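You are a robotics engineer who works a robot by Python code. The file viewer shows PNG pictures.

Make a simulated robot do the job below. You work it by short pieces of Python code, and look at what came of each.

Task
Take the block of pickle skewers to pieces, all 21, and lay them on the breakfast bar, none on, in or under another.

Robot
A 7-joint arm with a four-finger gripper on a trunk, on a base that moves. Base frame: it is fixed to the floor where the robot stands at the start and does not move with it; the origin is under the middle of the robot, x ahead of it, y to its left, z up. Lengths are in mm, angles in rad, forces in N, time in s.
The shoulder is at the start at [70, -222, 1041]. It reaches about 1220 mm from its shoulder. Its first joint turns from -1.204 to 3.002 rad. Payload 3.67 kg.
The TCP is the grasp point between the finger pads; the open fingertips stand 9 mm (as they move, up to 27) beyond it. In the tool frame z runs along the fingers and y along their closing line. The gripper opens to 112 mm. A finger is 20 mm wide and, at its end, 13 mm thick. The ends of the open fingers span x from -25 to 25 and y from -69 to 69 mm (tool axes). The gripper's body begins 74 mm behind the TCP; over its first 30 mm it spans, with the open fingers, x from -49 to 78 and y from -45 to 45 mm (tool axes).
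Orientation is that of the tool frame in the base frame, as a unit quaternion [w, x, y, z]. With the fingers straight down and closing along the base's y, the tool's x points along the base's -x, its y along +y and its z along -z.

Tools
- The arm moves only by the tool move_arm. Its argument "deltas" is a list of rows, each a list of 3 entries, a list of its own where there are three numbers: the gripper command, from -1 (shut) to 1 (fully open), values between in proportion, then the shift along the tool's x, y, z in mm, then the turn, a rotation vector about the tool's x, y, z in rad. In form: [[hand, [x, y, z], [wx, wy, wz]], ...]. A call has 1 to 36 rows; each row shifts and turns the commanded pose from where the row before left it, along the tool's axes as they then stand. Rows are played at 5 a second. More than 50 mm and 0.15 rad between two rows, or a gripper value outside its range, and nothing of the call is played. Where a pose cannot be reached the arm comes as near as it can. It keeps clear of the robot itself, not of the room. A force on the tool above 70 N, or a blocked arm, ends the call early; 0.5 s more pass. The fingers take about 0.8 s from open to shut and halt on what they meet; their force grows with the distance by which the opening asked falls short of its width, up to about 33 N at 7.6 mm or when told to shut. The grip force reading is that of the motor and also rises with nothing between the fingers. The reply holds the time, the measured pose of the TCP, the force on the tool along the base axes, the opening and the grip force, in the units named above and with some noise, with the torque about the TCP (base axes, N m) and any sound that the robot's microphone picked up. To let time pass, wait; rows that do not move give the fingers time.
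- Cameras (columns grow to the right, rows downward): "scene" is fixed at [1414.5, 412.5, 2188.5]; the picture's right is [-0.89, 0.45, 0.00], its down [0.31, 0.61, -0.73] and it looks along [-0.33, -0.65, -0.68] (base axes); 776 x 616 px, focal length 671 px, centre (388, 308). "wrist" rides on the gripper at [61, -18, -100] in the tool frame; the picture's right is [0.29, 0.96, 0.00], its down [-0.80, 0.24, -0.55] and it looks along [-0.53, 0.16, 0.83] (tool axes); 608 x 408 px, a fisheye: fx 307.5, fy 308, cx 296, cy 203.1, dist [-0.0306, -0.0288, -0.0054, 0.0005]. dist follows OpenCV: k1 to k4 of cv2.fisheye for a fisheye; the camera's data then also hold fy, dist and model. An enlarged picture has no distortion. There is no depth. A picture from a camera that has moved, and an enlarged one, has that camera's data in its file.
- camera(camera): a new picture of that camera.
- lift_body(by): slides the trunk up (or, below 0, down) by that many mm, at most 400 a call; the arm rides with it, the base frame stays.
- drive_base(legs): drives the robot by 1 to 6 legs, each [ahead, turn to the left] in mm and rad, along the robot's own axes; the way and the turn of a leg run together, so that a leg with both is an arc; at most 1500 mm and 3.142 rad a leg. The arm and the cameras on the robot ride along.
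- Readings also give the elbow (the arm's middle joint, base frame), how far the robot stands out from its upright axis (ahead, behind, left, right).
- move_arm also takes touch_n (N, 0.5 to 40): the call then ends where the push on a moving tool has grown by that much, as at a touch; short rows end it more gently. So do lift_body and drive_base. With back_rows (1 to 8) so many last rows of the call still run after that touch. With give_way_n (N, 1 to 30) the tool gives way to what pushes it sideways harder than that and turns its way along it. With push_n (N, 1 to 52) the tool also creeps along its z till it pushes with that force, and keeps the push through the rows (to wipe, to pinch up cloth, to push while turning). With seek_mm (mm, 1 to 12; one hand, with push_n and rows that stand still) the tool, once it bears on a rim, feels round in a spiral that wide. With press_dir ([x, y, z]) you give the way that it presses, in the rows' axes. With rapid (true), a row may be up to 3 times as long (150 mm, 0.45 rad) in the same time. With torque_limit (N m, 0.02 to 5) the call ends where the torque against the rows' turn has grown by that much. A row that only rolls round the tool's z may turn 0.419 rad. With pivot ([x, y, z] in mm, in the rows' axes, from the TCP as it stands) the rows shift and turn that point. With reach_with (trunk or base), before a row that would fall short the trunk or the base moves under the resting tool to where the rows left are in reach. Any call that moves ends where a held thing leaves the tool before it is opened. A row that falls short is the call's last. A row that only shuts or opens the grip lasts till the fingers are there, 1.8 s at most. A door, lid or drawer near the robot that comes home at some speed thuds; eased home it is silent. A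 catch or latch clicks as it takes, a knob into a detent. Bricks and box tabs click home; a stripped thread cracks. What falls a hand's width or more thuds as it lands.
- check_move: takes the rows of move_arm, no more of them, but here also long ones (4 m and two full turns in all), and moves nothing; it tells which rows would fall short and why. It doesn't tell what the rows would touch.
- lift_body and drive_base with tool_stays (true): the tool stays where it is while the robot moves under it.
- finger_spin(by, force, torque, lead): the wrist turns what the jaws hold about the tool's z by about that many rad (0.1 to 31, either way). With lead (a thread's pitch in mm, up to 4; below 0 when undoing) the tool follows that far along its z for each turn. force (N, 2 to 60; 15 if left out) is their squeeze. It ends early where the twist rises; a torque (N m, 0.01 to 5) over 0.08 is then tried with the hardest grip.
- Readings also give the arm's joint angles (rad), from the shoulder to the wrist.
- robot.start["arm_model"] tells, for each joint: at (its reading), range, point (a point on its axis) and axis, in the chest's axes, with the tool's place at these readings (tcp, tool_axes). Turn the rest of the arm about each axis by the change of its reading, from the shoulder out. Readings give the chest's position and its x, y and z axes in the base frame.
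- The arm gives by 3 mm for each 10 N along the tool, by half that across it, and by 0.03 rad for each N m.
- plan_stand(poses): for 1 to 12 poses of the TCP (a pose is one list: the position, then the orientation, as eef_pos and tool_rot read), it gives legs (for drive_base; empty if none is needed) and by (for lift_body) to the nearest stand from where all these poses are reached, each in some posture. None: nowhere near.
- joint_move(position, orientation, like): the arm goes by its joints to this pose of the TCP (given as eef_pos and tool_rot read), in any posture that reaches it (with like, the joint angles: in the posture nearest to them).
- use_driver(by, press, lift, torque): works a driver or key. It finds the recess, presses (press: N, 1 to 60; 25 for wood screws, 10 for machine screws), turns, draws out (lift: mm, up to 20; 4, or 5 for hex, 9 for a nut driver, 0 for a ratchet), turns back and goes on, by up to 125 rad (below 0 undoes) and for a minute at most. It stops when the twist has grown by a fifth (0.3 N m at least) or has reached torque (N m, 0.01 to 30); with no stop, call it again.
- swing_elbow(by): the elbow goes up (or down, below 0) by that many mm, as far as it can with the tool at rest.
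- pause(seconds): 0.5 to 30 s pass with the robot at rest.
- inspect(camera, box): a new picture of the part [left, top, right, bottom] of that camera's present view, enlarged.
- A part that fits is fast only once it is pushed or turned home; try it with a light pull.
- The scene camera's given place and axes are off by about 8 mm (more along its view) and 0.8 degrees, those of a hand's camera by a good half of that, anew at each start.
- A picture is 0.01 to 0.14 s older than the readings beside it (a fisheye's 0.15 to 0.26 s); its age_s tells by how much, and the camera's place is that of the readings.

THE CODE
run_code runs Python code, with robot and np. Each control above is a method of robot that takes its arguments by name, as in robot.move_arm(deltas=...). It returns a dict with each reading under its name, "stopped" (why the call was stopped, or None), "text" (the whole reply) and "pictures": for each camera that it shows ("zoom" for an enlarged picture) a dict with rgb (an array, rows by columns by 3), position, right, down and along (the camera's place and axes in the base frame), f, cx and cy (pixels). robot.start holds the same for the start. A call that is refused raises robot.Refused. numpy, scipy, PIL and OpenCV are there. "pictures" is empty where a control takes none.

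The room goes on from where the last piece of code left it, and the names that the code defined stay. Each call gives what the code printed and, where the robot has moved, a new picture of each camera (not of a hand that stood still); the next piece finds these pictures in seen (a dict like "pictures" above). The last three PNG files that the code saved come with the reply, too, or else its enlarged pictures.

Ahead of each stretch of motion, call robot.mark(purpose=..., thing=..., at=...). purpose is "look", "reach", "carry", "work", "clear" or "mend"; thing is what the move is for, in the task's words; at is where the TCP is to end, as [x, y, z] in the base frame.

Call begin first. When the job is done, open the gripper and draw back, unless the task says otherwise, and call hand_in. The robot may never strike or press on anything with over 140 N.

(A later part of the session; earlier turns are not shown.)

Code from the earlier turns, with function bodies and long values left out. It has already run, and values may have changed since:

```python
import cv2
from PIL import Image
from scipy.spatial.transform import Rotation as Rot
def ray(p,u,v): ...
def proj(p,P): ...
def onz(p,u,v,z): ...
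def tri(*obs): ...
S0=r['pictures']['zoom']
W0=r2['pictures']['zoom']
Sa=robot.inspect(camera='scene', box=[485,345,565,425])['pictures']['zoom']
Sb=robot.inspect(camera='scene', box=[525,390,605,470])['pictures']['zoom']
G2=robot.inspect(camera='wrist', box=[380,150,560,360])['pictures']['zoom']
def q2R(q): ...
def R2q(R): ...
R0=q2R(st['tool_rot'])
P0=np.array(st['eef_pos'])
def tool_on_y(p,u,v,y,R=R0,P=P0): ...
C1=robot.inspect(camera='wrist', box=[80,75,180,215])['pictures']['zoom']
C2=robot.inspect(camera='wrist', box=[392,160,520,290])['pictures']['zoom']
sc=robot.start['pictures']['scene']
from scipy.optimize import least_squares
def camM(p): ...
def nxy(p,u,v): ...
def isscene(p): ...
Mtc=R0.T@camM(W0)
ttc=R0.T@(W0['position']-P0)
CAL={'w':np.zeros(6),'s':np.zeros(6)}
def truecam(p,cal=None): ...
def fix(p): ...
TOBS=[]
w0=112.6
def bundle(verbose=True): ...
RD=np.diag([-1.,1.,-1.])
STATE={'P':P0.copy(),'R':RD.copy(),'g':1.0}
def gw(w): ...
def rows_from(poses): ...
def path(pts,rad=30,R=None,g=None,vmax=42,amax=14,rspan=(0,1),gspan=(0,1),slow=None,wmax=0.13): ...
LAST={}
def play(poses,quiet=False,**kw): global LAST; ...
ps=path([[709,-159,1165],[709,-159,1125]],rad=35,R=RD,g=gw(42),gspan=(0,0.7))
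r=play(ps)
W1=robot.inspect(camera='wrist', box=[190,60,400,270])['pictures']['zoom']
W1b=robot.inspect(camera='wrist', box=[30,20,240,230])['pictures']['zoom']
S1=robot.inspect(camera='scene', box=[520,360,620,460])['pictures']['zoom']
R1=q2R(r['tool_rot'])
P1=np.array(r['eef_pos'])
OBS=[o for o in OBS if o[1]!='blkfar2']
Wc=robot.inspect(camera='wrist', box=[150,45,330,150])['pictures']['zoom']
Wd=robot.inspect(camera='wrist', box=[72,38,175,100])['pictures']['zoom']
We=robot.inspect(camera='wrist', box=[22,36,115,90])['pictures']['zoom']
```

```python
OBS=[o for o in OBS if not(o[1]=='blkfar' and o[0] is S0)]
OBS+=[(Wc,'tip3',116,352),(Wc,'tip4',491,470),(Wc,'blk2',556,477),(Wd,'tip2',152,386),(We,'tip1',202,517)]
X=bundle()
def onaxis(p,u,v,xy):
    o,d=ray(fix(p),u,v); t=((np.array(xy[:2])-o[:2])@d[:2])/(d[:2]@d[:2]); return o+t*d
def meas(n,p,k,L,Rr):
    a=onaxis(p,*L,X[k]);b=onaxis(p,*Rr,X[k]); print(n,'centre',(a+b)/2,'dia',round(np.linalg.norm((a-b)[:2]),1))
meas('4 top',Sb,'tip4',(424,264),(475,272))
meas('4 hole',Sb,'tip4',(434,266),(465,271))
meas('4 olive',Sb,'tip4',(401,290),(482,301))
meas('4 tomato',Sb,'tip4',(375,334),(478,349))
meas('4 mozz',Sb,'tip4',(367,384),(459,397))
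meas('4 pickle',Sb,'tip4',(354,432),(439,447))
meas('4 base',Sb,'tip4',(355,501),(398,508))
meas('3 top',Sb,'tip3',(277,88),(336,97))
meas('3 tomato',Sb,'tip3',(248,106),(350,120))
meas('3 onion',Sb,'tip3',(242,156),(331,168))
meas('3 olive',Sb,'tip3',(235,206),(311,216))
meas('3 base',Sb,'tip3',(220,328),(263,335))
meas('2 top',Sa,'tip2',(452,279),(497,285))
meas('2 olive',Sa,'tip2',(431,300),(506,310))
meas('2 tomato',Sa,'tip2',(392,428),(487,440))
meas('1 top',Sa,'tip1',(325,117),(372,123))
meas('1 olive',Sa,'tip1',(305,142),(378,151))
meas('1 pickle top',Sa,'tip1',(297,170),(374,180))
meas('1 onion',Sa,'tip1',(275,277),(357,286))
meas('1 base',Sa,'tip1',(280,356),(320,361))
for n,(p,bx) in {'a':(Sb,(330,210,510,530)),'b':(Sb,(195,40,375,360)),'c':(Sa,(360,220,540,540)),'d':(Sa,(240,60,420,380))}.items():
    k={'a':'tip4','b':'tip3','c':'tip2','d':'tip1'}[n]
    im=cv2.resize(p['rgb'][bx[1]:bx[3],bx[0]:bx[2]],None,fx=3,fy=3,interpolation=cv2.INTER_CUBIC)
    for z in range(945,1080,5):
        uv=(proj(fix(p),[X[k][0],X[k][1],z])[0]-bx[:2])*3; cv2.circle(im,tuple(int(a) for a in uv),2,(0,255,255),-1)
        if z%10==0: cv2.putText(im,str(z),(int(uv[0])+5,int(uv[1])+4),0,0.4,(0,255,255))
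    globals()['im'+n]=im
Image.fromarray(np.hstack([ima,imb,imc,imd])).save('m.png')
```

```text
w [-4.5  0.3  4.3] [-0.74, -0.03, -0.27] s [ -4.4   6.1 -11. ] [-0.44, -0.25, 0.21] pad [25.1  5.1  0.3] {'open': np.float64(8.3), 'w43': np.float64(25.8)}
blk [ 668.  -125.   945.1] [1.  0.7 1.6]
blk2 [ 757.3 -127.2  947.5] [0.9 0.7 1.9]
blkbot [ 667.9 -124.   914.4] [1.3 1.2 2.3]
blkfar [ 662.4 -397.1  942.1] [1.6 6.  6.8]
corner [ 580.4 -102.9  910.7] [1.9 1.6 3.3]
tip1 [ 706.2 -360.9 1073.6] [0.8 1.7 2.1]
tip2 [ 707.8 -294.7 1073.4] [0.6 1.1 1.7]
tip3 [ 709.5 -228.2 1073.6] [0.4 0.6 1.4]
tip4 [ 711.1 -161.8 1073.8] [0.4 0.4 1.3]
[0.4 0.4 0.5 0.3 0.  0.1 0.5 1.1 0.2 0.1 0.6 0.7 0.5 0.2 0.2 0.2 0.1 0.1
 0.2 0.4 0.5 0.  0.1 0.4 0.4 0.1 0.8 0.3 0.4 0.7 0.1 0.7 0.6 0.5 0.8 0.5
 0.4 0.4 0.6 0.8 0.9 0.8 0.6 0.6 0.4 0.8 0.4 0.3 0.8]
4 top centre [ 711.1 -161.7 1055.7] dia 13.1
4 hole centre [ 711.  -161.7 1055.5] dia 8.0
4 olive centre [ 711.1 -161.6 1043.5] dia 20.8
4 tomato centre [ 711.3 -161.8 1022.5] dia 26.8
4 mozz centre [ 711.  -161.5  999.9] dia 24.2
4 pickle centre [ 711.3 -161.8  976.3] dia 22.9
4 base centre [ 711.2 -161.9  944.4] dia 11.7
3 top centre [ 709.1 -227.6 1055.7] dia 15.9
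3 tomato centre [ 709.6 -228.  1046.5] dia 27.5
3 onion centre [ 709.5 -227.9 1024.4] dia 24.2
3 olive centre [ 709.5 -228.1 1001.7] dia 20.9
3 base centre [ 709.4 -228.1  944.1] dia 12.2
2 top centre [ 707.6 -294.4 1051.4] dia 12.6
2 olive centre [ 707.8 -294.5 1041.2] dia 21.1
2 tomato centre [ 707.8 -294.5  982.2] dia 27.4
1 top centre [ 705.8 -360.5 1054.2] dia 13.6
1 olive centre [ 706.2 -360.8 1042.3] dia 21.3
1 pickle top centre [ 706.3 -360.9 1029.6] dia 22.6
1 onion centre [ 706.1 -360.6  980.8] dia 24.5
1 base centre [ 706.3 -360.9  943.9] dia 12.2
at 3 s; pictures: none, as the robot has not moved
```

View /workdir/runs/start0/m.png

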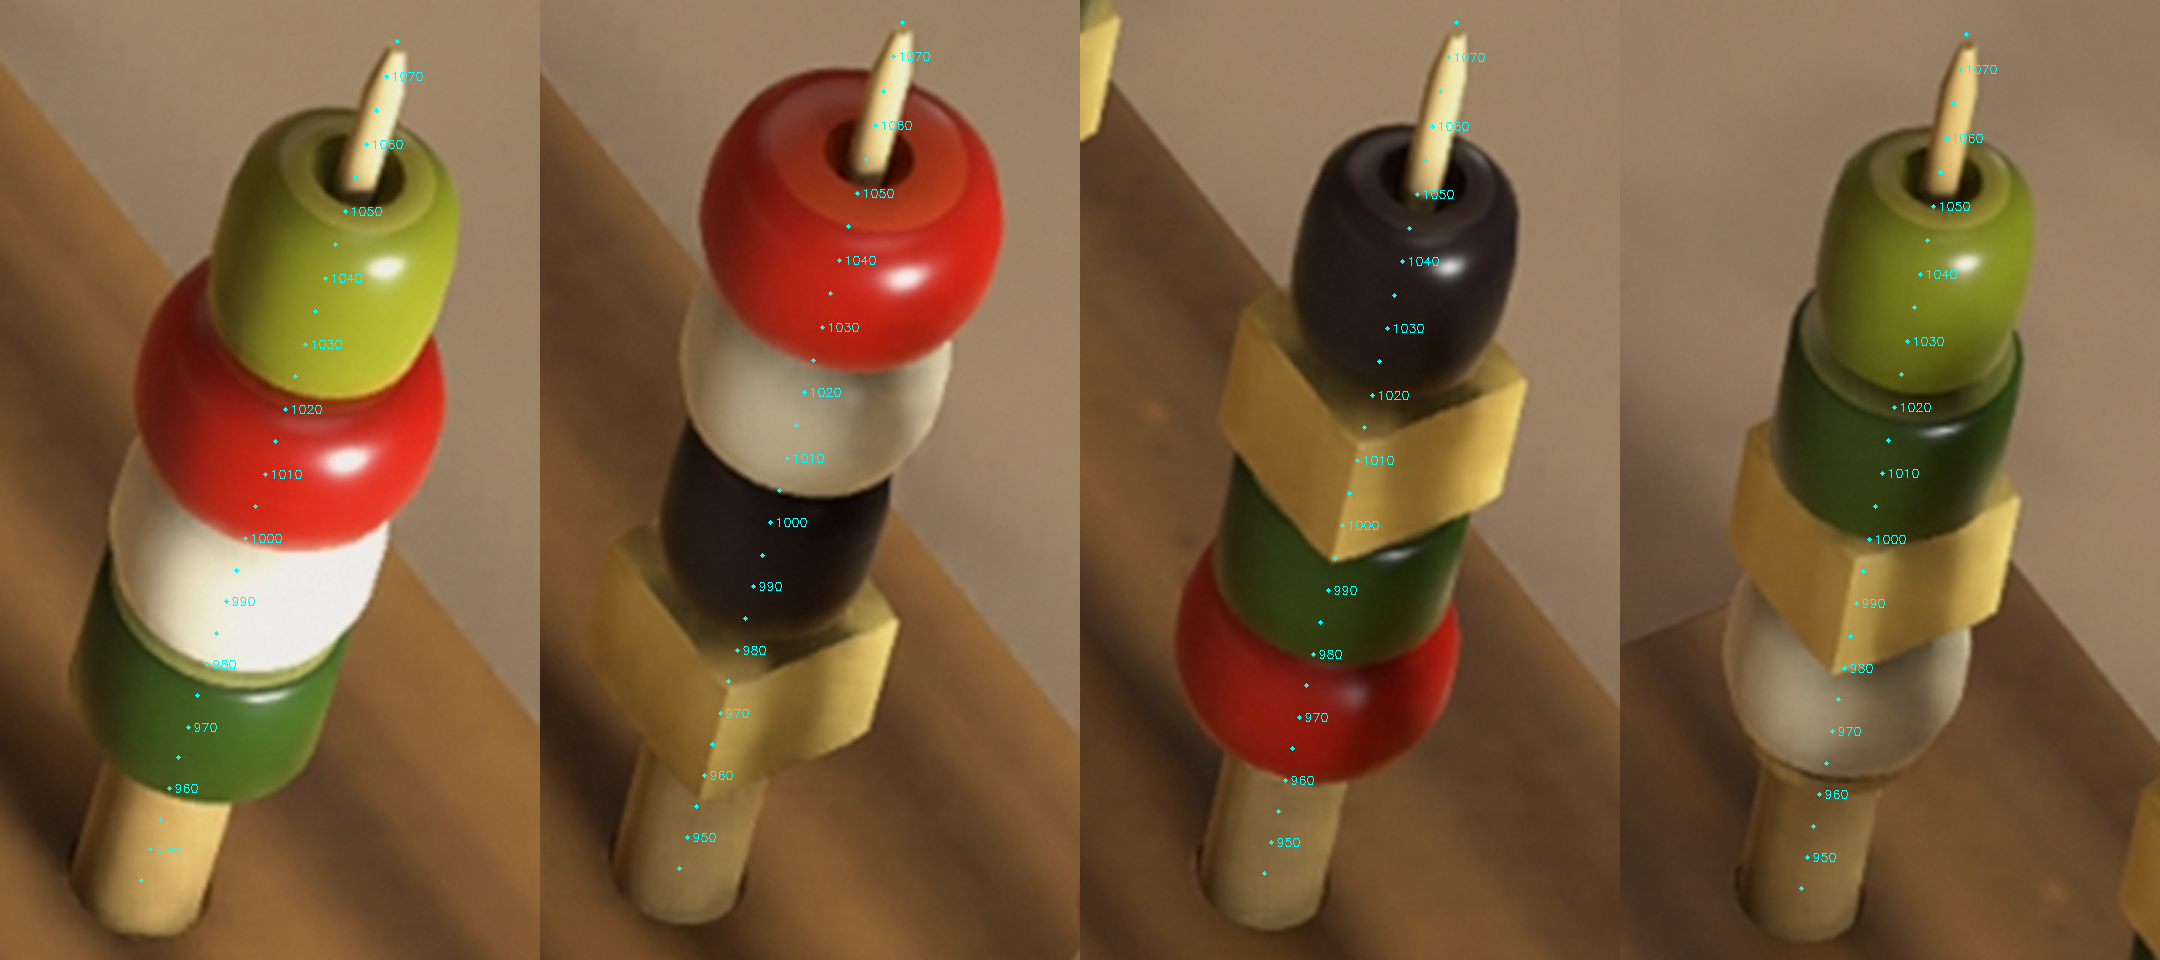

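```python
SK={k:X['tip%d'%k][:2].copy() for k in (1,2,3,4)}
for uv in [(260,329),(330,335),(420,345)]:
    o,d=ray(fix(robot.start['pictures']['wrist']),*uv);o=R0.T@(o-P0);d=R0.T@d; print('palm edge',o+d*(27-o[0])/d[0],o+d*(31-o[0])/d[0])
def sync(r=None):
    STATE['P']=np.array((r or LAST)['eef_pos'],float)
def hold(ps,g,n=1):
    P,R=(ps[-1][0],ps[-1][1]) if ps else (STATE['P'],STATE['R'])
    return ps+[(P.copy(),R.copy(),g)]*n
def zoom_scene(P,half=40):
    u,v=proj(fix(sc),P)[0]; return robot.inspect(camera='scene',box=[int(u-half*1.26),int(v-half),int(u+half*1.26),int(v+half)])['pictures']['zoom']
def zoom_wrist(box=(225,60,385,220)): return robot.inspect(camera='wrist',box=list(box))['pictures']['zoom']
sync()
robot.mark(purpose='reach',thing='green olive on top of the nearest skewer',at=[711.1,-161.8,1063])
ps=path([[*SK[4],1095],[*SK[4],1063]],rad=12,g=gw(36),amax=10)
r=play(hold(ps,gw(15.5)))
print(r['text'])
zw=zoom_wrist(); zs=zoom_scene([*SK[4],1040])
```

```text
palm edge [ 27.  -14.7 -76.4] [ 31.  -15.3 -78.9]
palm edge [ 27.   -6.3 -75.7] [ 31.   -8.1 -78.3]
palm edge [ 27.    6.9 -76.3] [ 31.    3.3 -78.8]
7 rows t 4.6 pos [712.3, -163.7, 1061.2] err [ 1.2 -1.9 -1.8] rerr(mrad) [-2.  0.  2.] F [-0.2, 0.8, 0.3] w 16.7 ff 4.2 stop None {}
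time_s: 4.6
eef_pos: [712.3, -163.7, 1061.2]
tool_rot: [0.0, -0.001, 1.0, -0.001]
contact_force: [-0.2, 0.8, 0.3]
wrist_torque: [0.04, -0.03, 0.06]
grip_width: 16.7
finger_force: 4.2
joint angles: [2.754, 0.11, 0.215, 1.775, -0.215, -1.018, 0.274]
elbow: [297.3, -268.2, 1507.0]
joints allow a turn about the tool's z of: [1.571, -4.014]
trunk travel left (down, up): [-489.0, 351.0]
robot x, y, heading: [1.2, -0.6, 0.006]
stands out: [774.0, 280.0, 300.0, 342.0]
chest position: [1.4, 0.7, 1040.6]
chest axes: [[1.0, 0.0, -0.0001], [0.0, 1.0, 0.0003], [0.0001, -0.0003, 1.0]]
at 5 s; pictures: scene, wrist, 024_zoom.png, 025_zoom.png
```

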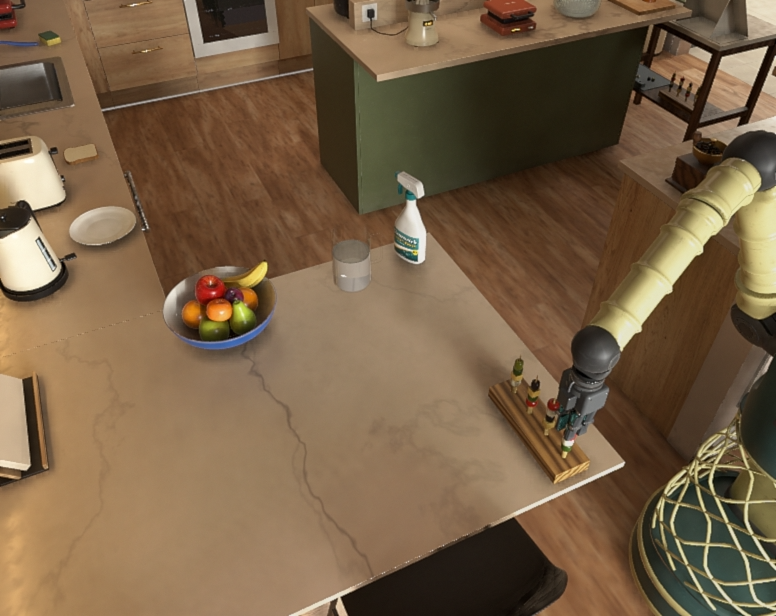

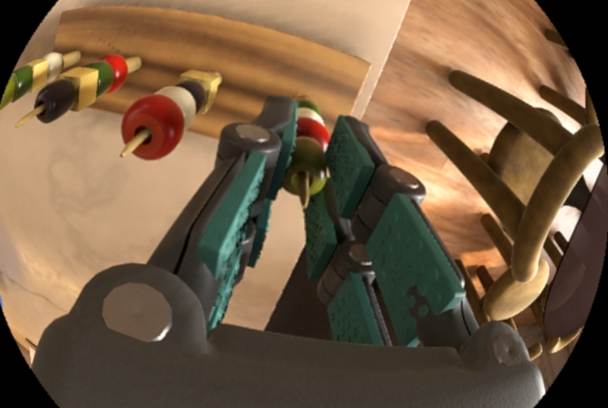

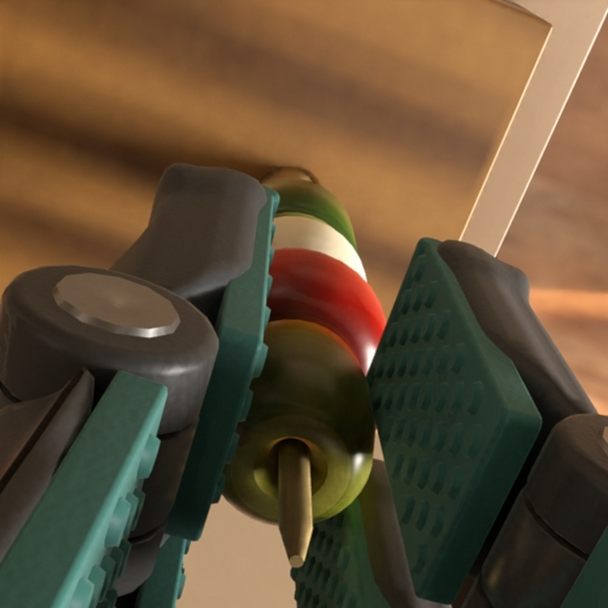

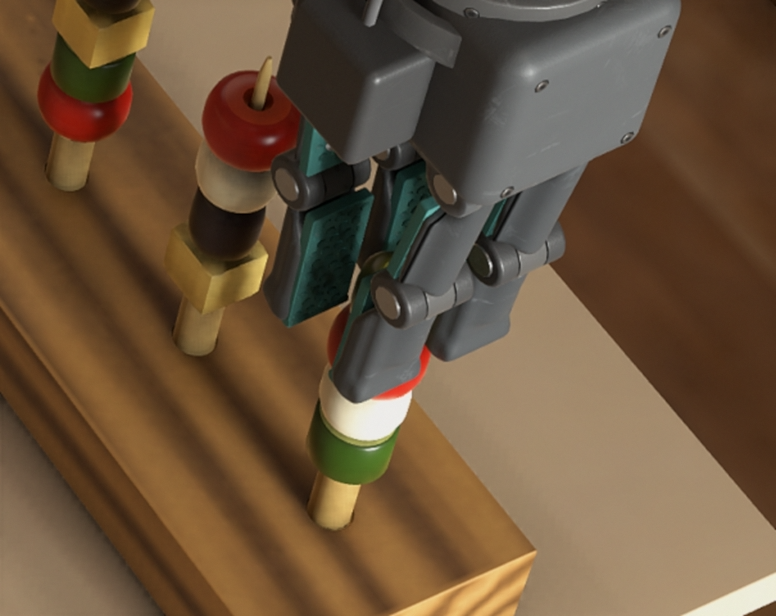

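```python
TOP={4:1055.5,3:1055.5,2:1051.5,1:1054}
def clearance(poses,skip=None):
    pts=[]
    for k,xy in SK.items():
        if k not in TOP: continue
        for z in np.arange(946,1075,4): pts.append([*xy,z,14 if 970<z<=TOP[k] else (9 if z<972 else 2),k])
    if not pts: return None
    pts=np.array(pts); best=(1e9,None); prev=(STATE['P'],STATE['R'])
    for P,R,g in poses:
        w=(g+1)*28
        boxes=[([-25,-w-13,-10],[25,w+13,32]),([-27,-w-22,-40],[27,w+22,-10]),([-27,-45,-74],[27,45,-40]),([-52,-48,-104],[85,48,-74]),([-55,-55,-260],[100,55,-104])]
        for t in (0.25,0.5,0.75,1):
            Pi=prev[0]+(P-prev[0])*t; L=(pts[:,:3]-Pi)@R
            m=np.ones(len(pts),bool)
            if skip and np.linalg.norm(Pi[:2]-SK[skip])<3.5: m=pts[:,4]!=skip
            for lo,hi in boxes:
                d=(np.linalg.norm(np.maximum(0,np.maximum(lo-L,L-hi)),axis=1)-pts[:,3])[m]
                if len(d) and d.min()<best[0]: best=(round(float(d.min()),1),Pi.round())
        prev=(P,R)
    return best
sync()
ZT=914.3
dest=np.array([1020,-235.]); off=STATE['P'][2]-1031.5
robot.mark(purpose='carry',thing='green olive',at=[*dest,ZT+off])
ps=path([[*SK[4],1072],[*SK[4],1145],[*dest,1050],[*dest,ZT+off+9]],rad=[4,28,70])
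TOP[4]=1031.5
print(clearance(ps,4))
r=play(ps)
zw=zoom_wrist(); zs=zoom_scene([*dest,930])
```

```text
(15.7, array([ 718., -163., 1124.]))
15 rows t 8.2 pos [1019.0, -235.2, 953.8] err [-1.  -0.2  0.8] rerr(mrad) [-2.  0.  0.] F [-0.2, 0.4, -0.5] w 16.7 ff 3.6 stop None {}
at 8 s; pictures: scene, wrist, 028_zoom.png, 029_zoom.png
```

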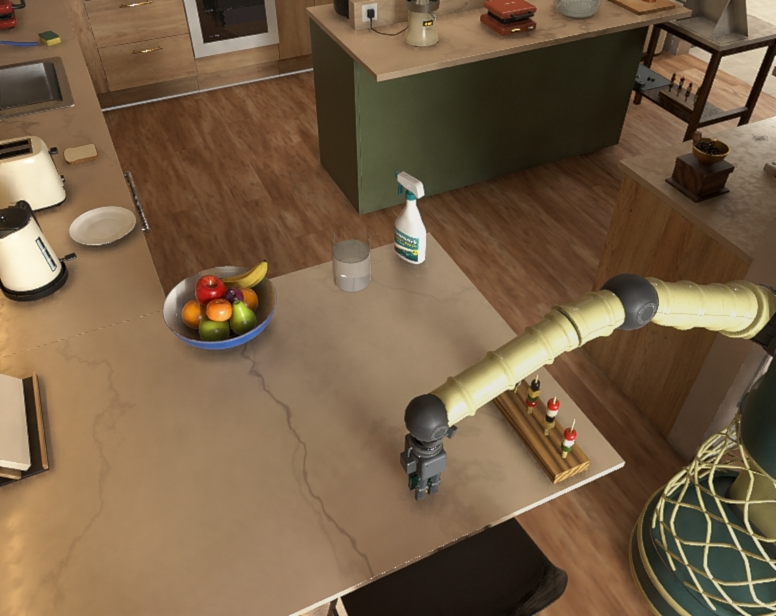

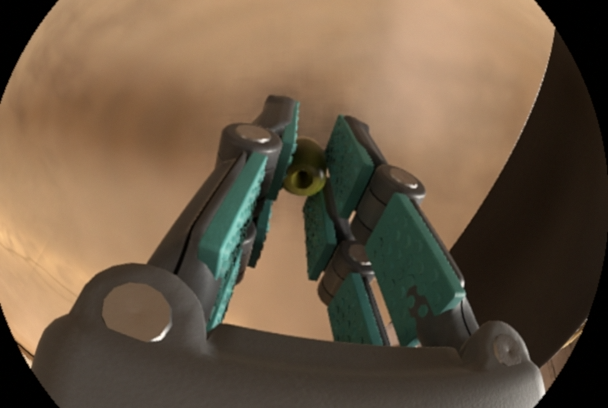

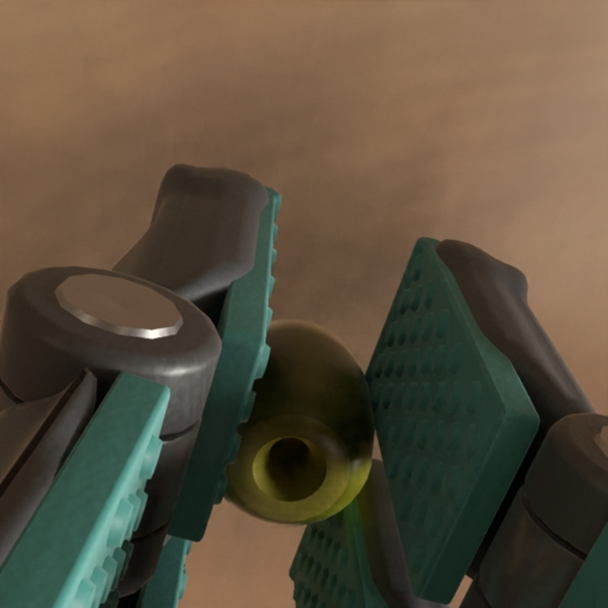

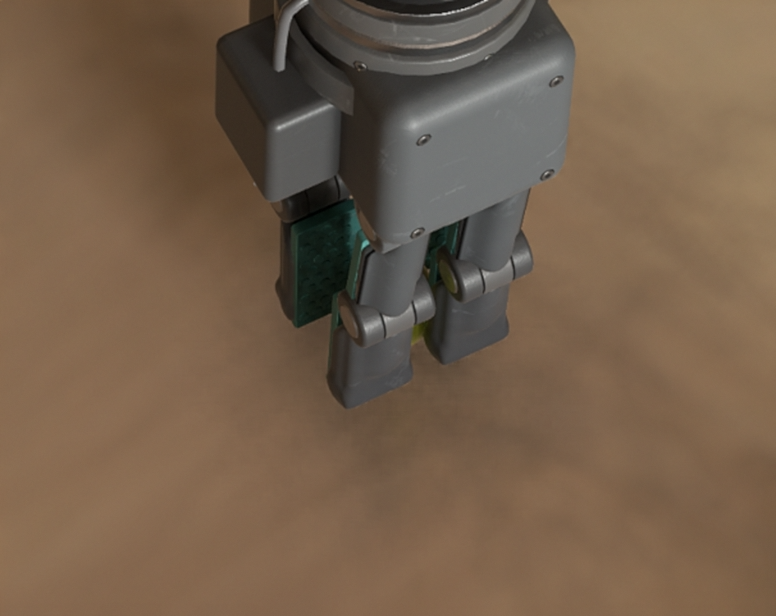

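```python
print(LAST['elbow'],LAST['joint angles'])
sync()
ps=[(STATE['P']+[0,0,-2.0*i],STATE['R'],STATE['g']) for i in range(1,9)]
r=play(ps,touch_n=2.0); print(r['text'])
zw=zoom_wrist(); zs=zoom_scene([*dest,930])
```

```text
[547.4, -261.3, 1253.3] [2.063, 0.084, 0.188, 0.744, -0.213, -1.337, 0.066]
8 rows t 10.5 pos [1018.5, -234.9, 939.0] err [-0.5  0.3  1.2] rerr(mrad) [-2.  0.  0.] F [-0.5, -0.1, 1.4] w 16.4 ff 3.0 stop stopped in row 8: the force on the tool changed by as much as was asked; the commanded pose now lies on the row's line, as far along as the tool got {}
time_s: 10.5
eef_pos: [1018.5, -234.9, 939.0]
tool_rot: [0.0, 0.0, 1.0, -0.001]
contact_force: [-0.5, -0.1, 1.4]
wrist_torque: [-0.04, 0.02, 0.02]
grip_width: 16.4
finger_force: 3.0
joint angles: [2.054, 0.086, 0.187, 0.756, -0.213, -1.314, 0.066]
elbow: [546.6, -260.9, 1248.4]
joints allow a turn about the tool's z of: [3.142, -3.316]
trunk travel left (down, up): [-489.0, 351.0]
robot x, y, heading: [1.2, -0.6, 0.006]
stands out: [1068.0, 280.0, 300.0, 328.0]
chest position: [1.4, 0.7, 1040.0]
chest axes: [[1.0, 0.0, -0.0002], [0.0, 1.0, 0.0003], [0.0002, -0.0003, 1.0]]
stopped in row 8: the force on the tool changed by as much as was asked; the commanded pose now lies on the row's line, as far along as the tool got
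at 10 s; pictures: scene, wrist, 032_zoom.png, 033_zoom.png
```

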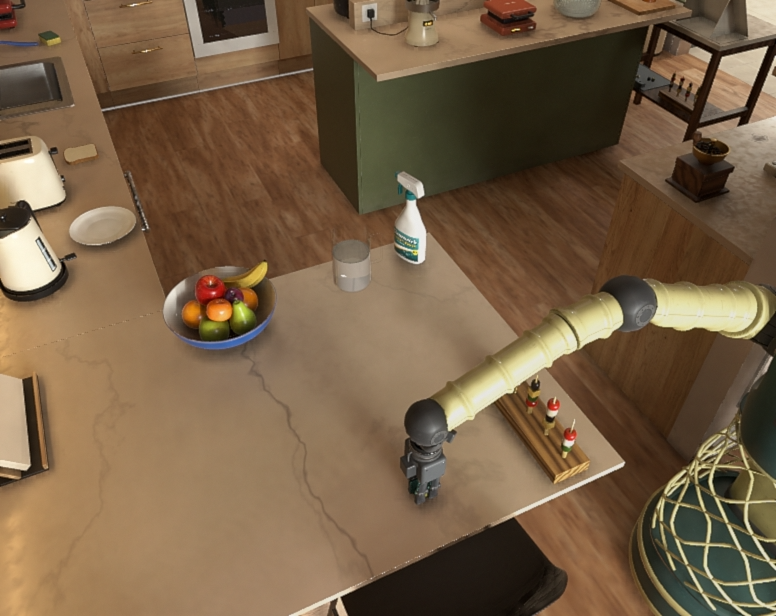

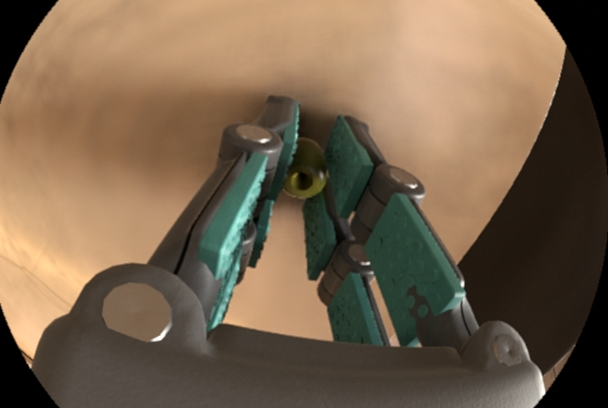

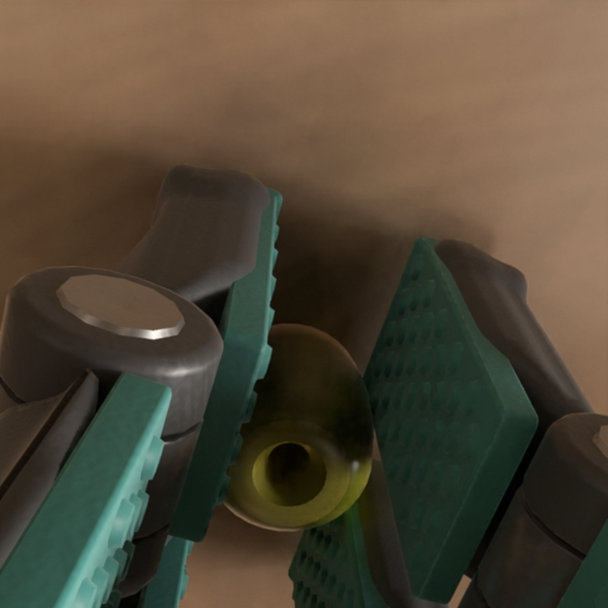

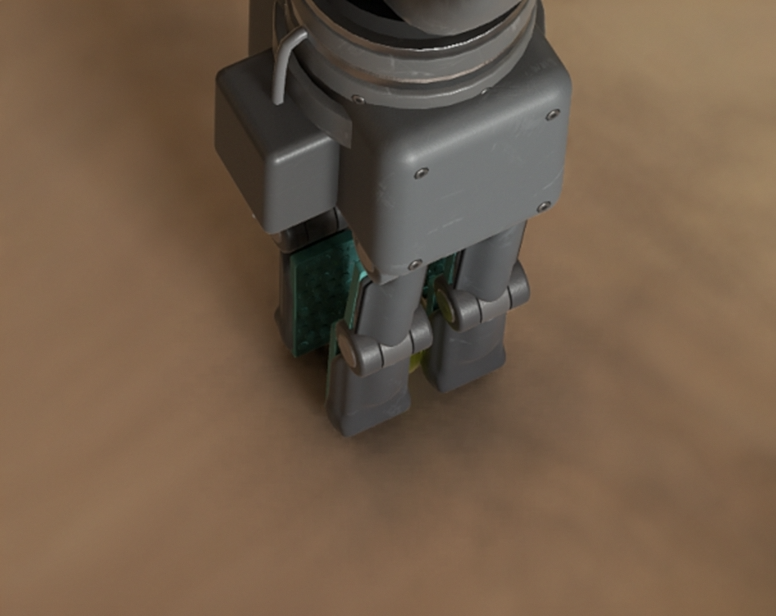

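```python
ZT=911.0
def release_and_reach(prev,name,k,zb,wopen=40,lift=31.5):
    sync(); P=STATE['P'].copy()
    robot.mark(purpose='clear',thing=prev,at=[float(v) for v in P])
    play(hold([],gw(wopen)))
    tgt=[*SK[k],zb+lift]
    robot.mark(purpose='reach',thing=name,at=[float(v) for v in tgt])
    d=np.linalg.norm(P[:2]-SK[k])
    ps=path([[P[0],P[1],1060 if P[0]>930 else 1100],[*SK[k],1145],tgt],rad=[70,32])
    c=clearance(ps,k); print('clear',c); assert c[0]>8
    return play(ps)
r=release_and_reach('green olive','cherry tomato on the nearest skewer',4,1010)
zw=zoom_wrist(); zs=zoom_scene([*SK[4],1020]); zs2=zoom_scene([1018.5,-235,920])
```

```text
1 rows t 11.0 pos [1018.0, -234.8, 940.1] err [-0.5  0.1  1.1] rerr(mrad) [-2.  0.  0.] F [0.4, -0.6, 0.5] w 40.0 ff 0.1 stop None {'mean force': [0.12, -0.12, -0.01]}
clear (9.6, array([ 716., -163., 1118.]))
16 rows t 14.7 pos [711.0, -160.1, 1043.9] err [-0.1  1.7  2.4] rerr(mrad) [-2.  0.  0.] F [-0.1, 0.4, 0.1] w 40.0 ff 0.1 stop None {}
at 15 s; pictures: scene, wrist, 037_zoom.png, 038_zoom.png, 039_zoom.png
```

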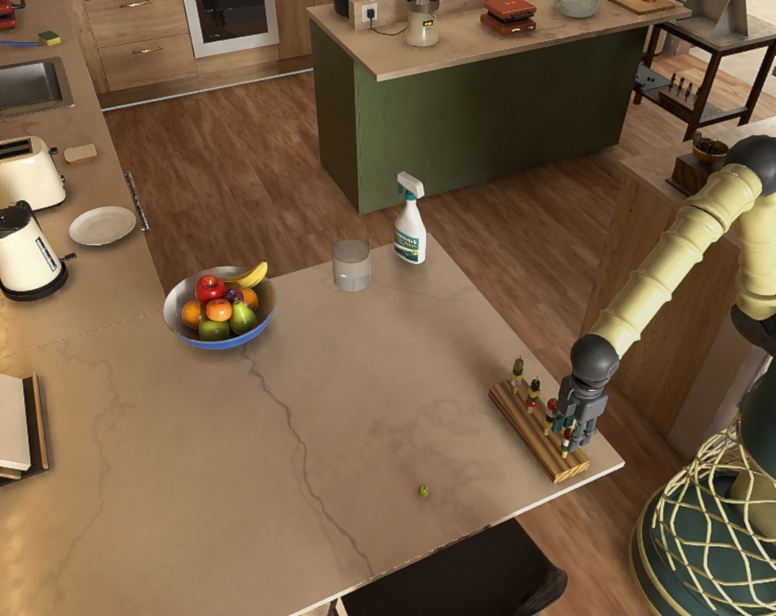

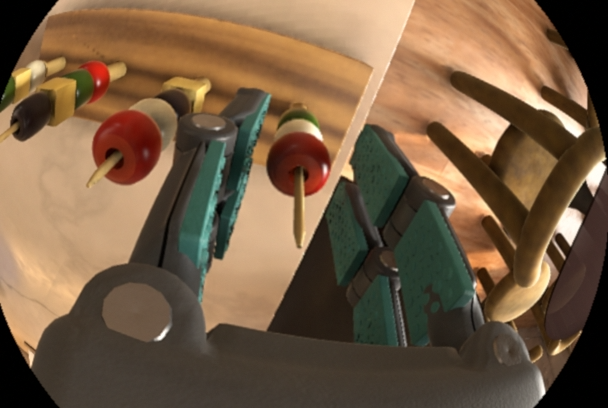

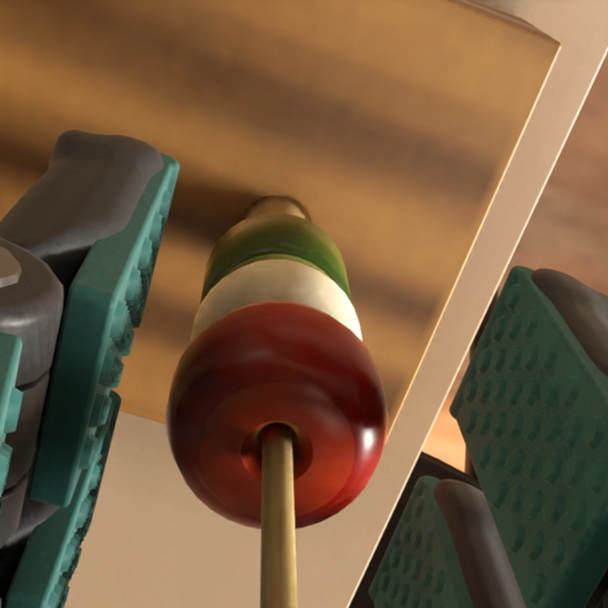

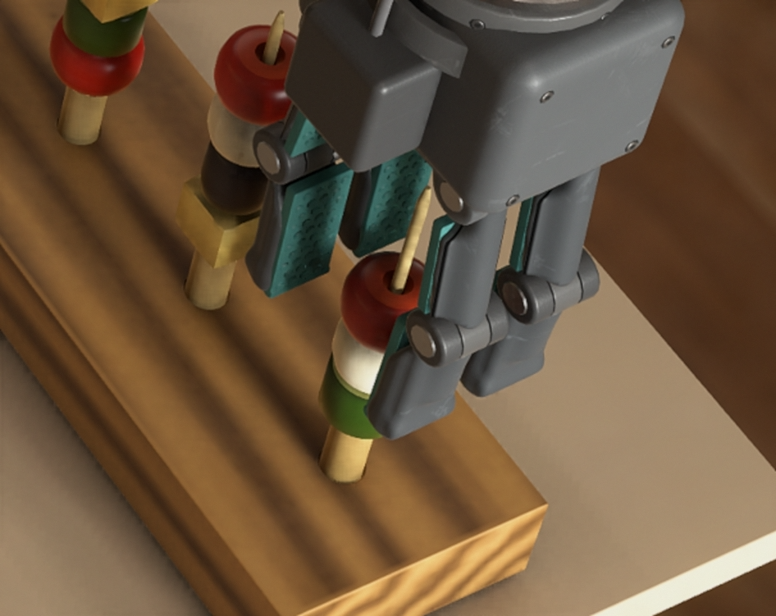

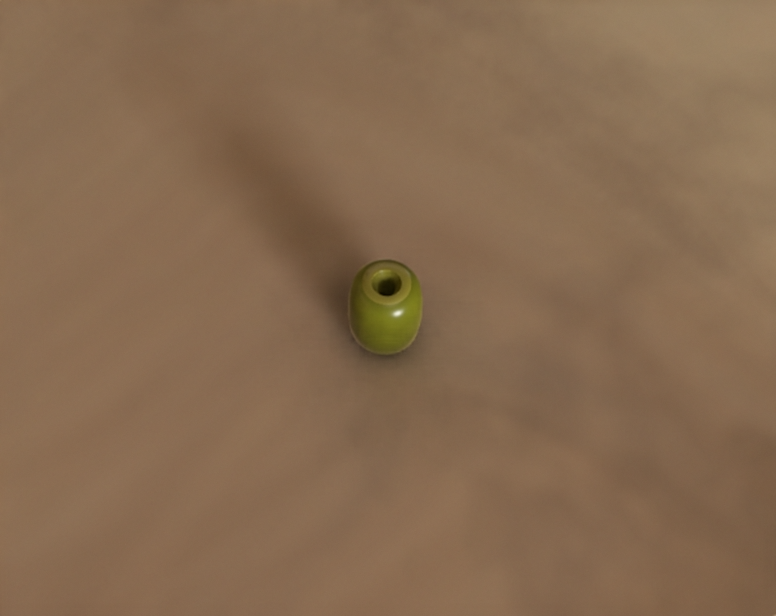

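```python
PLACED={'green olive 4':np.array([1018,-235.])}
def grip(k,zb,w,lift=31.5):
    sync(); tgt=np.array([*SK[k],zb+lift]); e=tgt-STATE['P']
    ps=[]
    if np.linalg.norm(e[:2])>1.0 or abs(e[2])>1.3: ps=[(tgt,STATE['R'],gw(w+10))]
    return play(hold(ps,gw(w)))
def carry(name,k,zb,dest):
    assert LAST['finger_force']>2.5
    sync(); P=STATE['P'].copy(); off=P[2]-zb; dest=np.array(dest,float)
    robot.mark(purpose='carry',thing=name,at=[float(v) for v in (*dest,ZT+off)])
    TOP[k]=zb
    ps=path([[*SK[k],P[2]+12],[*SK[k],1145],[*dest,1050 if dest[0]>930 else 1095],[*dest,ZT+off+4]],rad=[4,28,70],slow=lambda p:30 if (p[0]<720 and p[2]<1110) else 99)
    c=clearance(ps,k); print('clear',c); assert c[0]>8
    r=play(ps); assert r['stopped'] is None and r['finger_force']>2
    sync()
    r=play([(STATE['P']+[0,0,-2.0*i],STATE['R'],STATE['g']) for i in range(1,5)],touch_n=1.8)
    print('touch height of bottom',r['eef_pos'][2]-off)
    PLACED[name+' %d'%k]=np.array(r['eef_pos'][:2])
    return r
r=grip(4,1010,22.3)
zw=zoom_wrist()
r=carry('cherry tomato',4,1010,[960,-235])
zw=zoom_wrist(); zs=zoom_scene([*SK[4],1020])
```

```text
2 rows t 15.4 pos [710.8, -162.4, 1040.6] err [-0.3 -0.6 -0.9] rerr(mrad) [0. 4. 0.] F [-0.5, 0.2, 1.1] w 22.2 ff 1.4 stop None {}
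Traceback (most recent call last):
  File "code14", line 23, in <module>
    r=carry('cherry tomato',4,1010,[960,-235])
  File "code14", line 9, in carry
    assert LAST['finger_force']>2.5
           ^^^^^^^^^^^^^^^^^^^^^^^^
AssertionError
at 15 s; pictures: scene, wrist, 042_zoom.png
```

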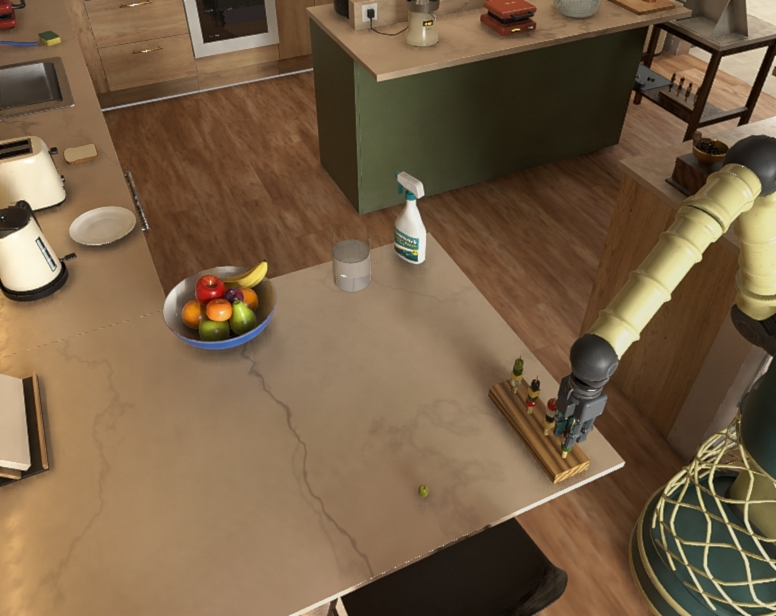

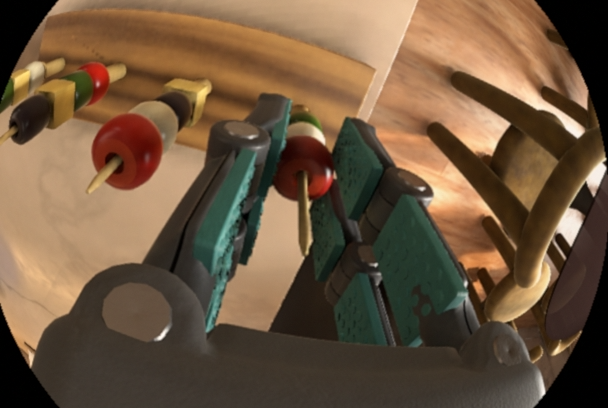

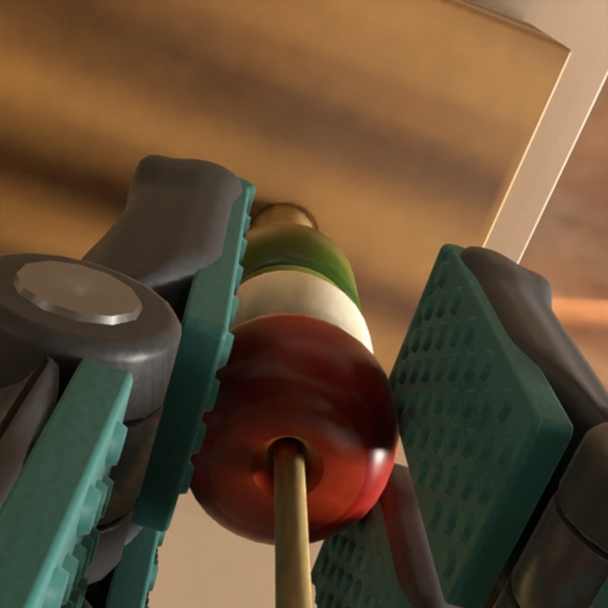

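```python
r=play(hold([],gw(19.2)))
zw=zoom_wrist()
r=carry('cherry tomato',4,1010,[960,-235])
zw=zoom_wrist(); zs=zoom_scene([*SK[4],1020])
```

```text
1 rows t 16.0 pos [711.0, -162.7, 1040.6] err [-0.1 -0.9 -0.9] rerr(mrad) [0. 4. 0.] F [-0.5, -0.2, 1.0] w 21.9 ff 9.3 stop None {'mean force': [0.15, -0.03, 0.66]}
clear (17.6, array([ 718., -164., 1126.]))
15 rows t 19.3 pos [961.3, -236.4, 946.1] err [ 1.3 -1.4  0.5] rerr(mrad) [0. 4. 0.] F [0.1, -0.3, 0.6] w 21.9 ff 9.4 stop None {}
4 rows t 20.6 pos [959.4, -234.7, 937.5] err [-1.9  1.7 -0.6] rerr(mrad) [0. 2. 0.] F [-0.3, -0.3, -1.1] w 21.9 ff 9.5 stop None {}
touch height of bottom 906.9000000000001
at 21 s; pictures: scene, wrist, 045_zoom.png, 048_zoom.png, 049_zoom.png
```

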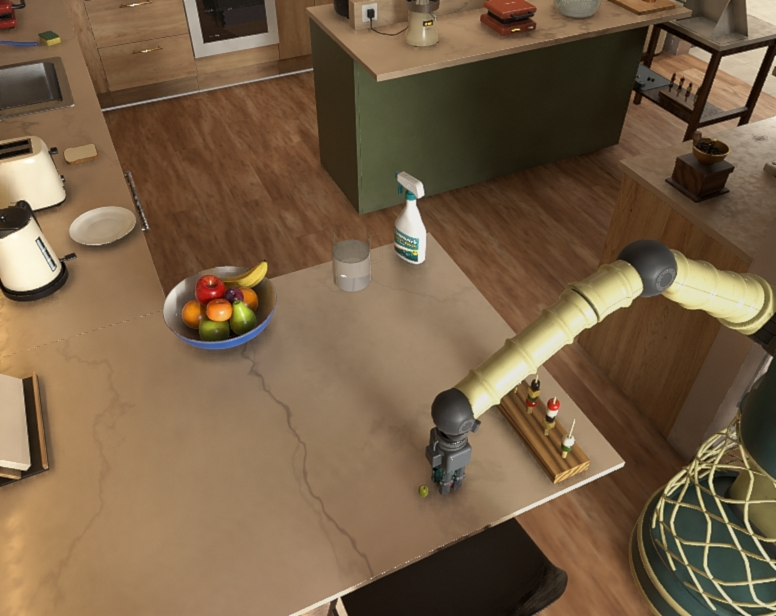

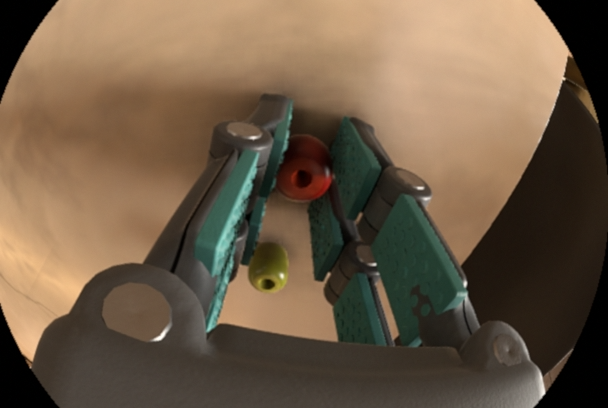

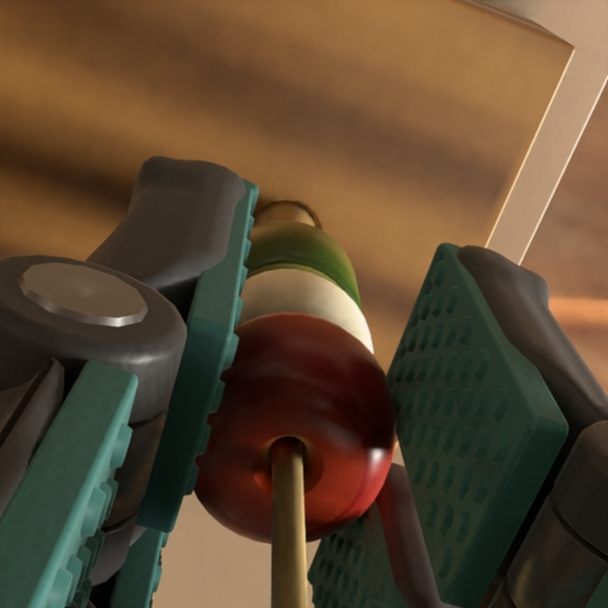

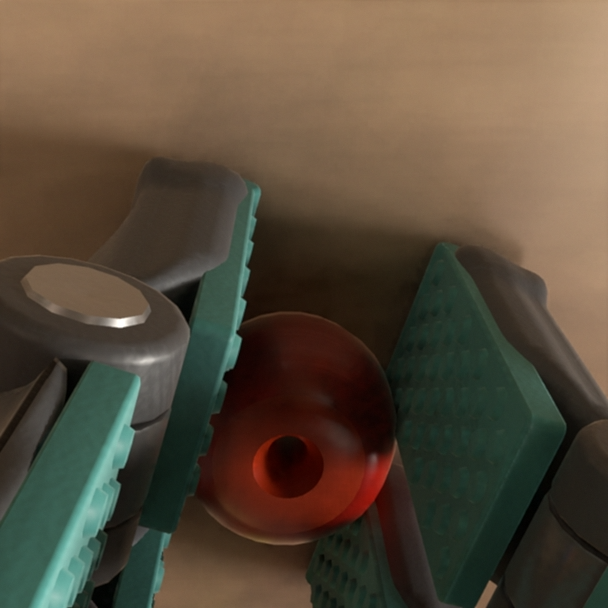

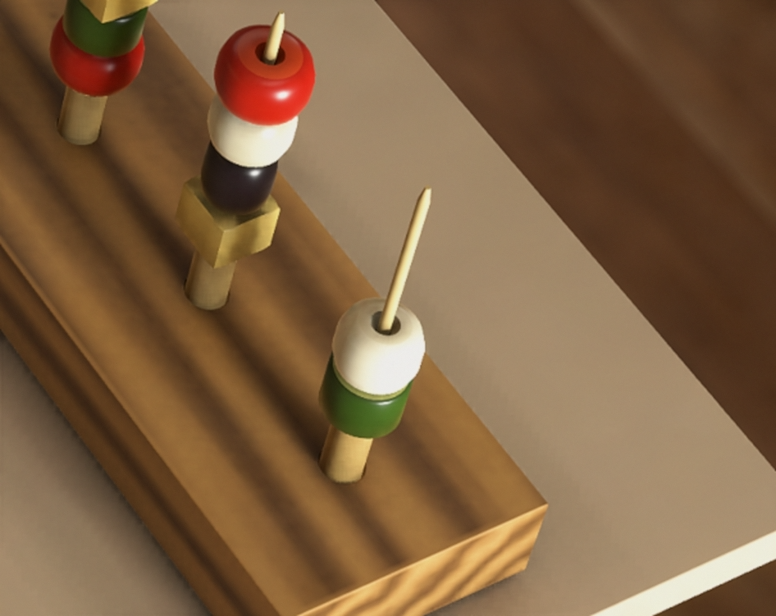

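```python
print(LAST['text'])
Wo=robot.inspect(camera='wrist',box=[235,235,305,305])['pictures']['zoom']
So=zoom_scene([985,-235,925],30)
Rn=q2R(LAST['tool_rot']);Pn=np.array(LAST['eef_pos'])
print(Rn.T@(Wo['position']-Pn))
def tool_ray(p,u,v):
    o,d=ray(fix(p),u,v); Rt=camM(p)@Mtc.T; Pt=p['position']-Rt@ttc; return Rt.T@(o-Pt),Rt.T@d
def tool_axis(p,u,v):
    o,d=tool_ray(p,u,v); t=-(o[:2]@d[:2])/(d[:2]@d[:2]); return o+t*d
print('tomato top',tool_axis(zw,288,465),'olive top',tool_axis(zw,289,468),tool_axis(zw,288,473))
```

```text
time_s: 20.6
eef_pos: [959.4, -234.7, 937.5]
tool_rot: [-0.001, 0.0, 1.0, 0.0]
contact_force: [-0.3, -0.3, -1.1]
wrist_torque: [-0.03, 0.02, 0.0]
grip_width: 21.9
finger_force: 9.5
joint angles: [2.206, 0.106, 0.159, 1.066, -0.209, -1.161, 0.094]
elbow: [507.5, -270.4, 1318.2]
joints allow a turn about the tool's z of: [3.316, -3.491]
trunk travel left (down, up): [-489.0, 351.0]
robot x, y, heading: [1.2, -0.6, 0.006]
stands out: [1013.0, 280.0, 300.0, 340.0]
chest position: [1.4, 0.7, 1040.7]
chest axes: [[1.0, 0.0, -0.0002], [0.0, 1.0, 0.0003], [0.0002, -0.0003, 1.0]]
[ 60.9 -20.2 -99.2]
tomato top [-0.  -0.   9.5] olive top [0.  0.1 8.8] [-0.  -0.   7.7]
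at 21 s; pictures: 051_zoom.png, 052_zoom.png
```

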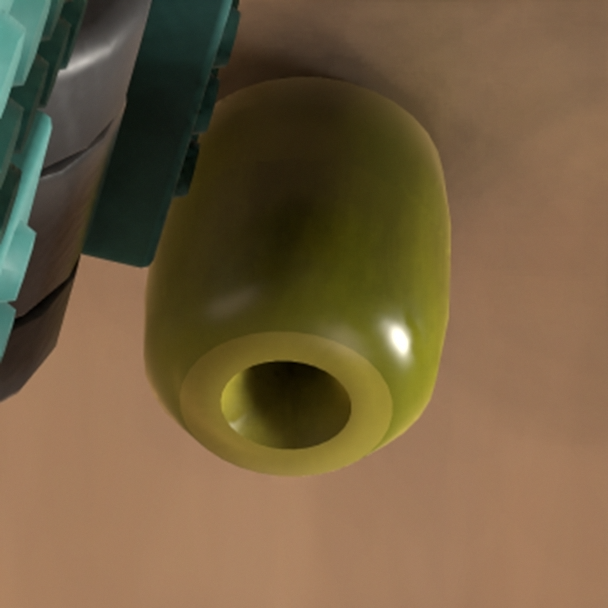

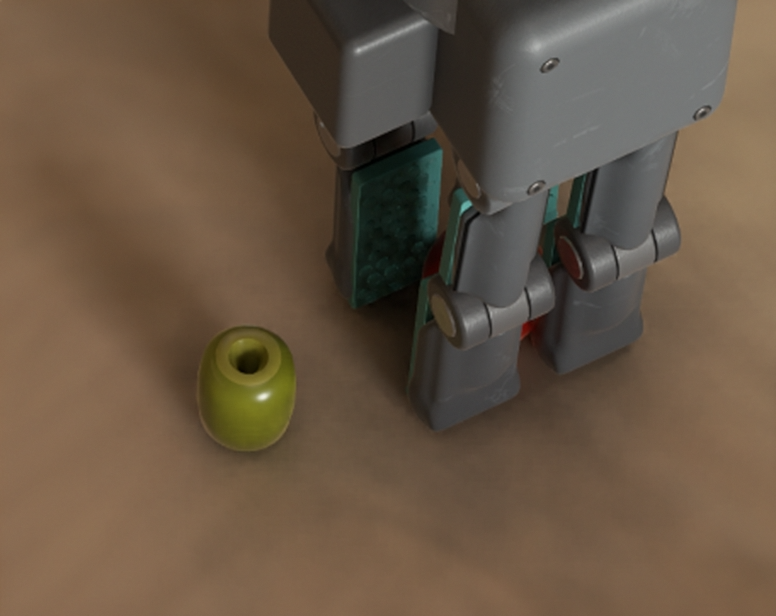

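```python
print('tri',tri((fix(Wo),286,404),(fix(So),248,355)))
print('scene only',onaxis(So,248,355,[1018,-234.8]),'wrist only',onaxis(Wo,286,404,[1018,-234.8]))
print('pad corner pred',proj(fix(So),Pn+Rn@np.array([-25,-11.2,26.5])),proj(fix(So),Pn+Rn@np.array([-25,-12.5,26.5])))
print('pad corner in wrist',[ (lambda o,d:o+d*(xx-o[0])/d[0])(*tool_ray(p,*uv)) for p,uv,xx in [(zw,(262,186),25.1),(zw,(442,243),25.1),(zw,(389,381),5.1)]])
print('hole dia by wrist',np.linalg.norm(onaxis(Wo,221,402,[1018,-234.8])-onaxis(Wo,351,407,[1018,-234.8])))
print('hole dia tomato',np.linalg.norm(tool_axis(zw,253,465)-tool_axis(zw,324,465)))
am=robot.start['arm_model']
def fk(q,chest):
    T=np.eye(4)
    for i in range(7):
        Ri=Rot.from_rotvec(np.array(am['axis'][i])*(q[i]-am['at'][i])).as_matrix(); p=np.array(am['point'][i]); M=np.eye(4);M[:3,:3]=Ri;M[:3,3]=p-Ri@p;T=T@M
    return (T@np.r_[am['tcp'],1])[:3]+chest
print(fk(LAST['joint angles'],LAST['chest position']))
```

```text
tri (array([1019.1, -235.3,  933. ]), [0.8, 0.8])
scene only [1019.6 -235.8  933.7] wrist only [1018.  -234.8  933.5]
pad corner pred [[367.3 309.4]] [[364.3 304.6]]
pad corner in wrist [array([ 25.1, -10.8,  25.2]), array([25.1, 11. , 24.8]), array([ 5.1, 12.5, 29.3])]
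hole dia by wrist 8.390724379089761
hole dia tomato 8.13623666737053
[ 961.3 -234.7  937.5]
at 21 s; pictures: none, as the robot has not moved
```

```python
print('mozz top',onaxis(zs,386,323,SK[4]))
for n,a,b in [('c2 top',(Wd,388,320),(Sa,508,346)),('c2 bot',(Wd,438,316),(Sa,500,385)),('c1 top',(Wd,77,193),(Sa,373,226)),('c1 bot',(Wd,149,195),(Sa,366,264)),('c3 top',(Wc,287,235),(Sb,314,247)),('c3 bot',(Wc,304,227),(Sb,305,284)),
              ('c2 top f',(Wd,394,423),(Sa,454,367)),('c2 bot f',(Wd,440,411),(Sa,446,407)),('c1 top f',(Wd,100,302),(Sa,319,246)),('c1 bot f',(Wd,165,298),(Sa,312,285)),('c3 top f',(Wc,275,316),(Sb,258,268))]:
    print(n,tri((fix(a[0]),*a[1:]),(fix(b[0]),*b[1:])))
```

```text
mozz top [ 711.1 -161.8 1013.1]
c2 top (array([ 698.8, -284.5, 1028.6]), [0.1, 0.1])
c2 bot (array([ 699. , -283.8, 1011.7]), [0.1, 0.1])
c1 top (array([ 697.5, -350.2, 1012.7]), [0.1, 0.1])
c1 bot (array([ 697.3, -350.2,  995.1]), [0.1, 0.1])
c3 top (array([ 700.3, -218.5,  990.9]), [0.2, 0.2])
c3 bot (array([ 700.6, -217.7,  974.4]), [0.1, 0.1])
c2 top f (array([ 717.8, -284.5, 1029.4]), [0.2, 0.2])
c2 bot f (array([ 718.1, -284. , 1012.1]), [0.0, 0.0])
c1 top f (array([ 716.7, -350.6, 1013. ]), [0.3, 0.3])
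c1 bot f (array([ 716.9, -350.3,  995.8]), [0.0, 0.0])
c3 top f (array([ 719.8, -218.5,  992.5]), [0.1, 0.1])
at 21 s; pictures: none, as the robot has not moved
```

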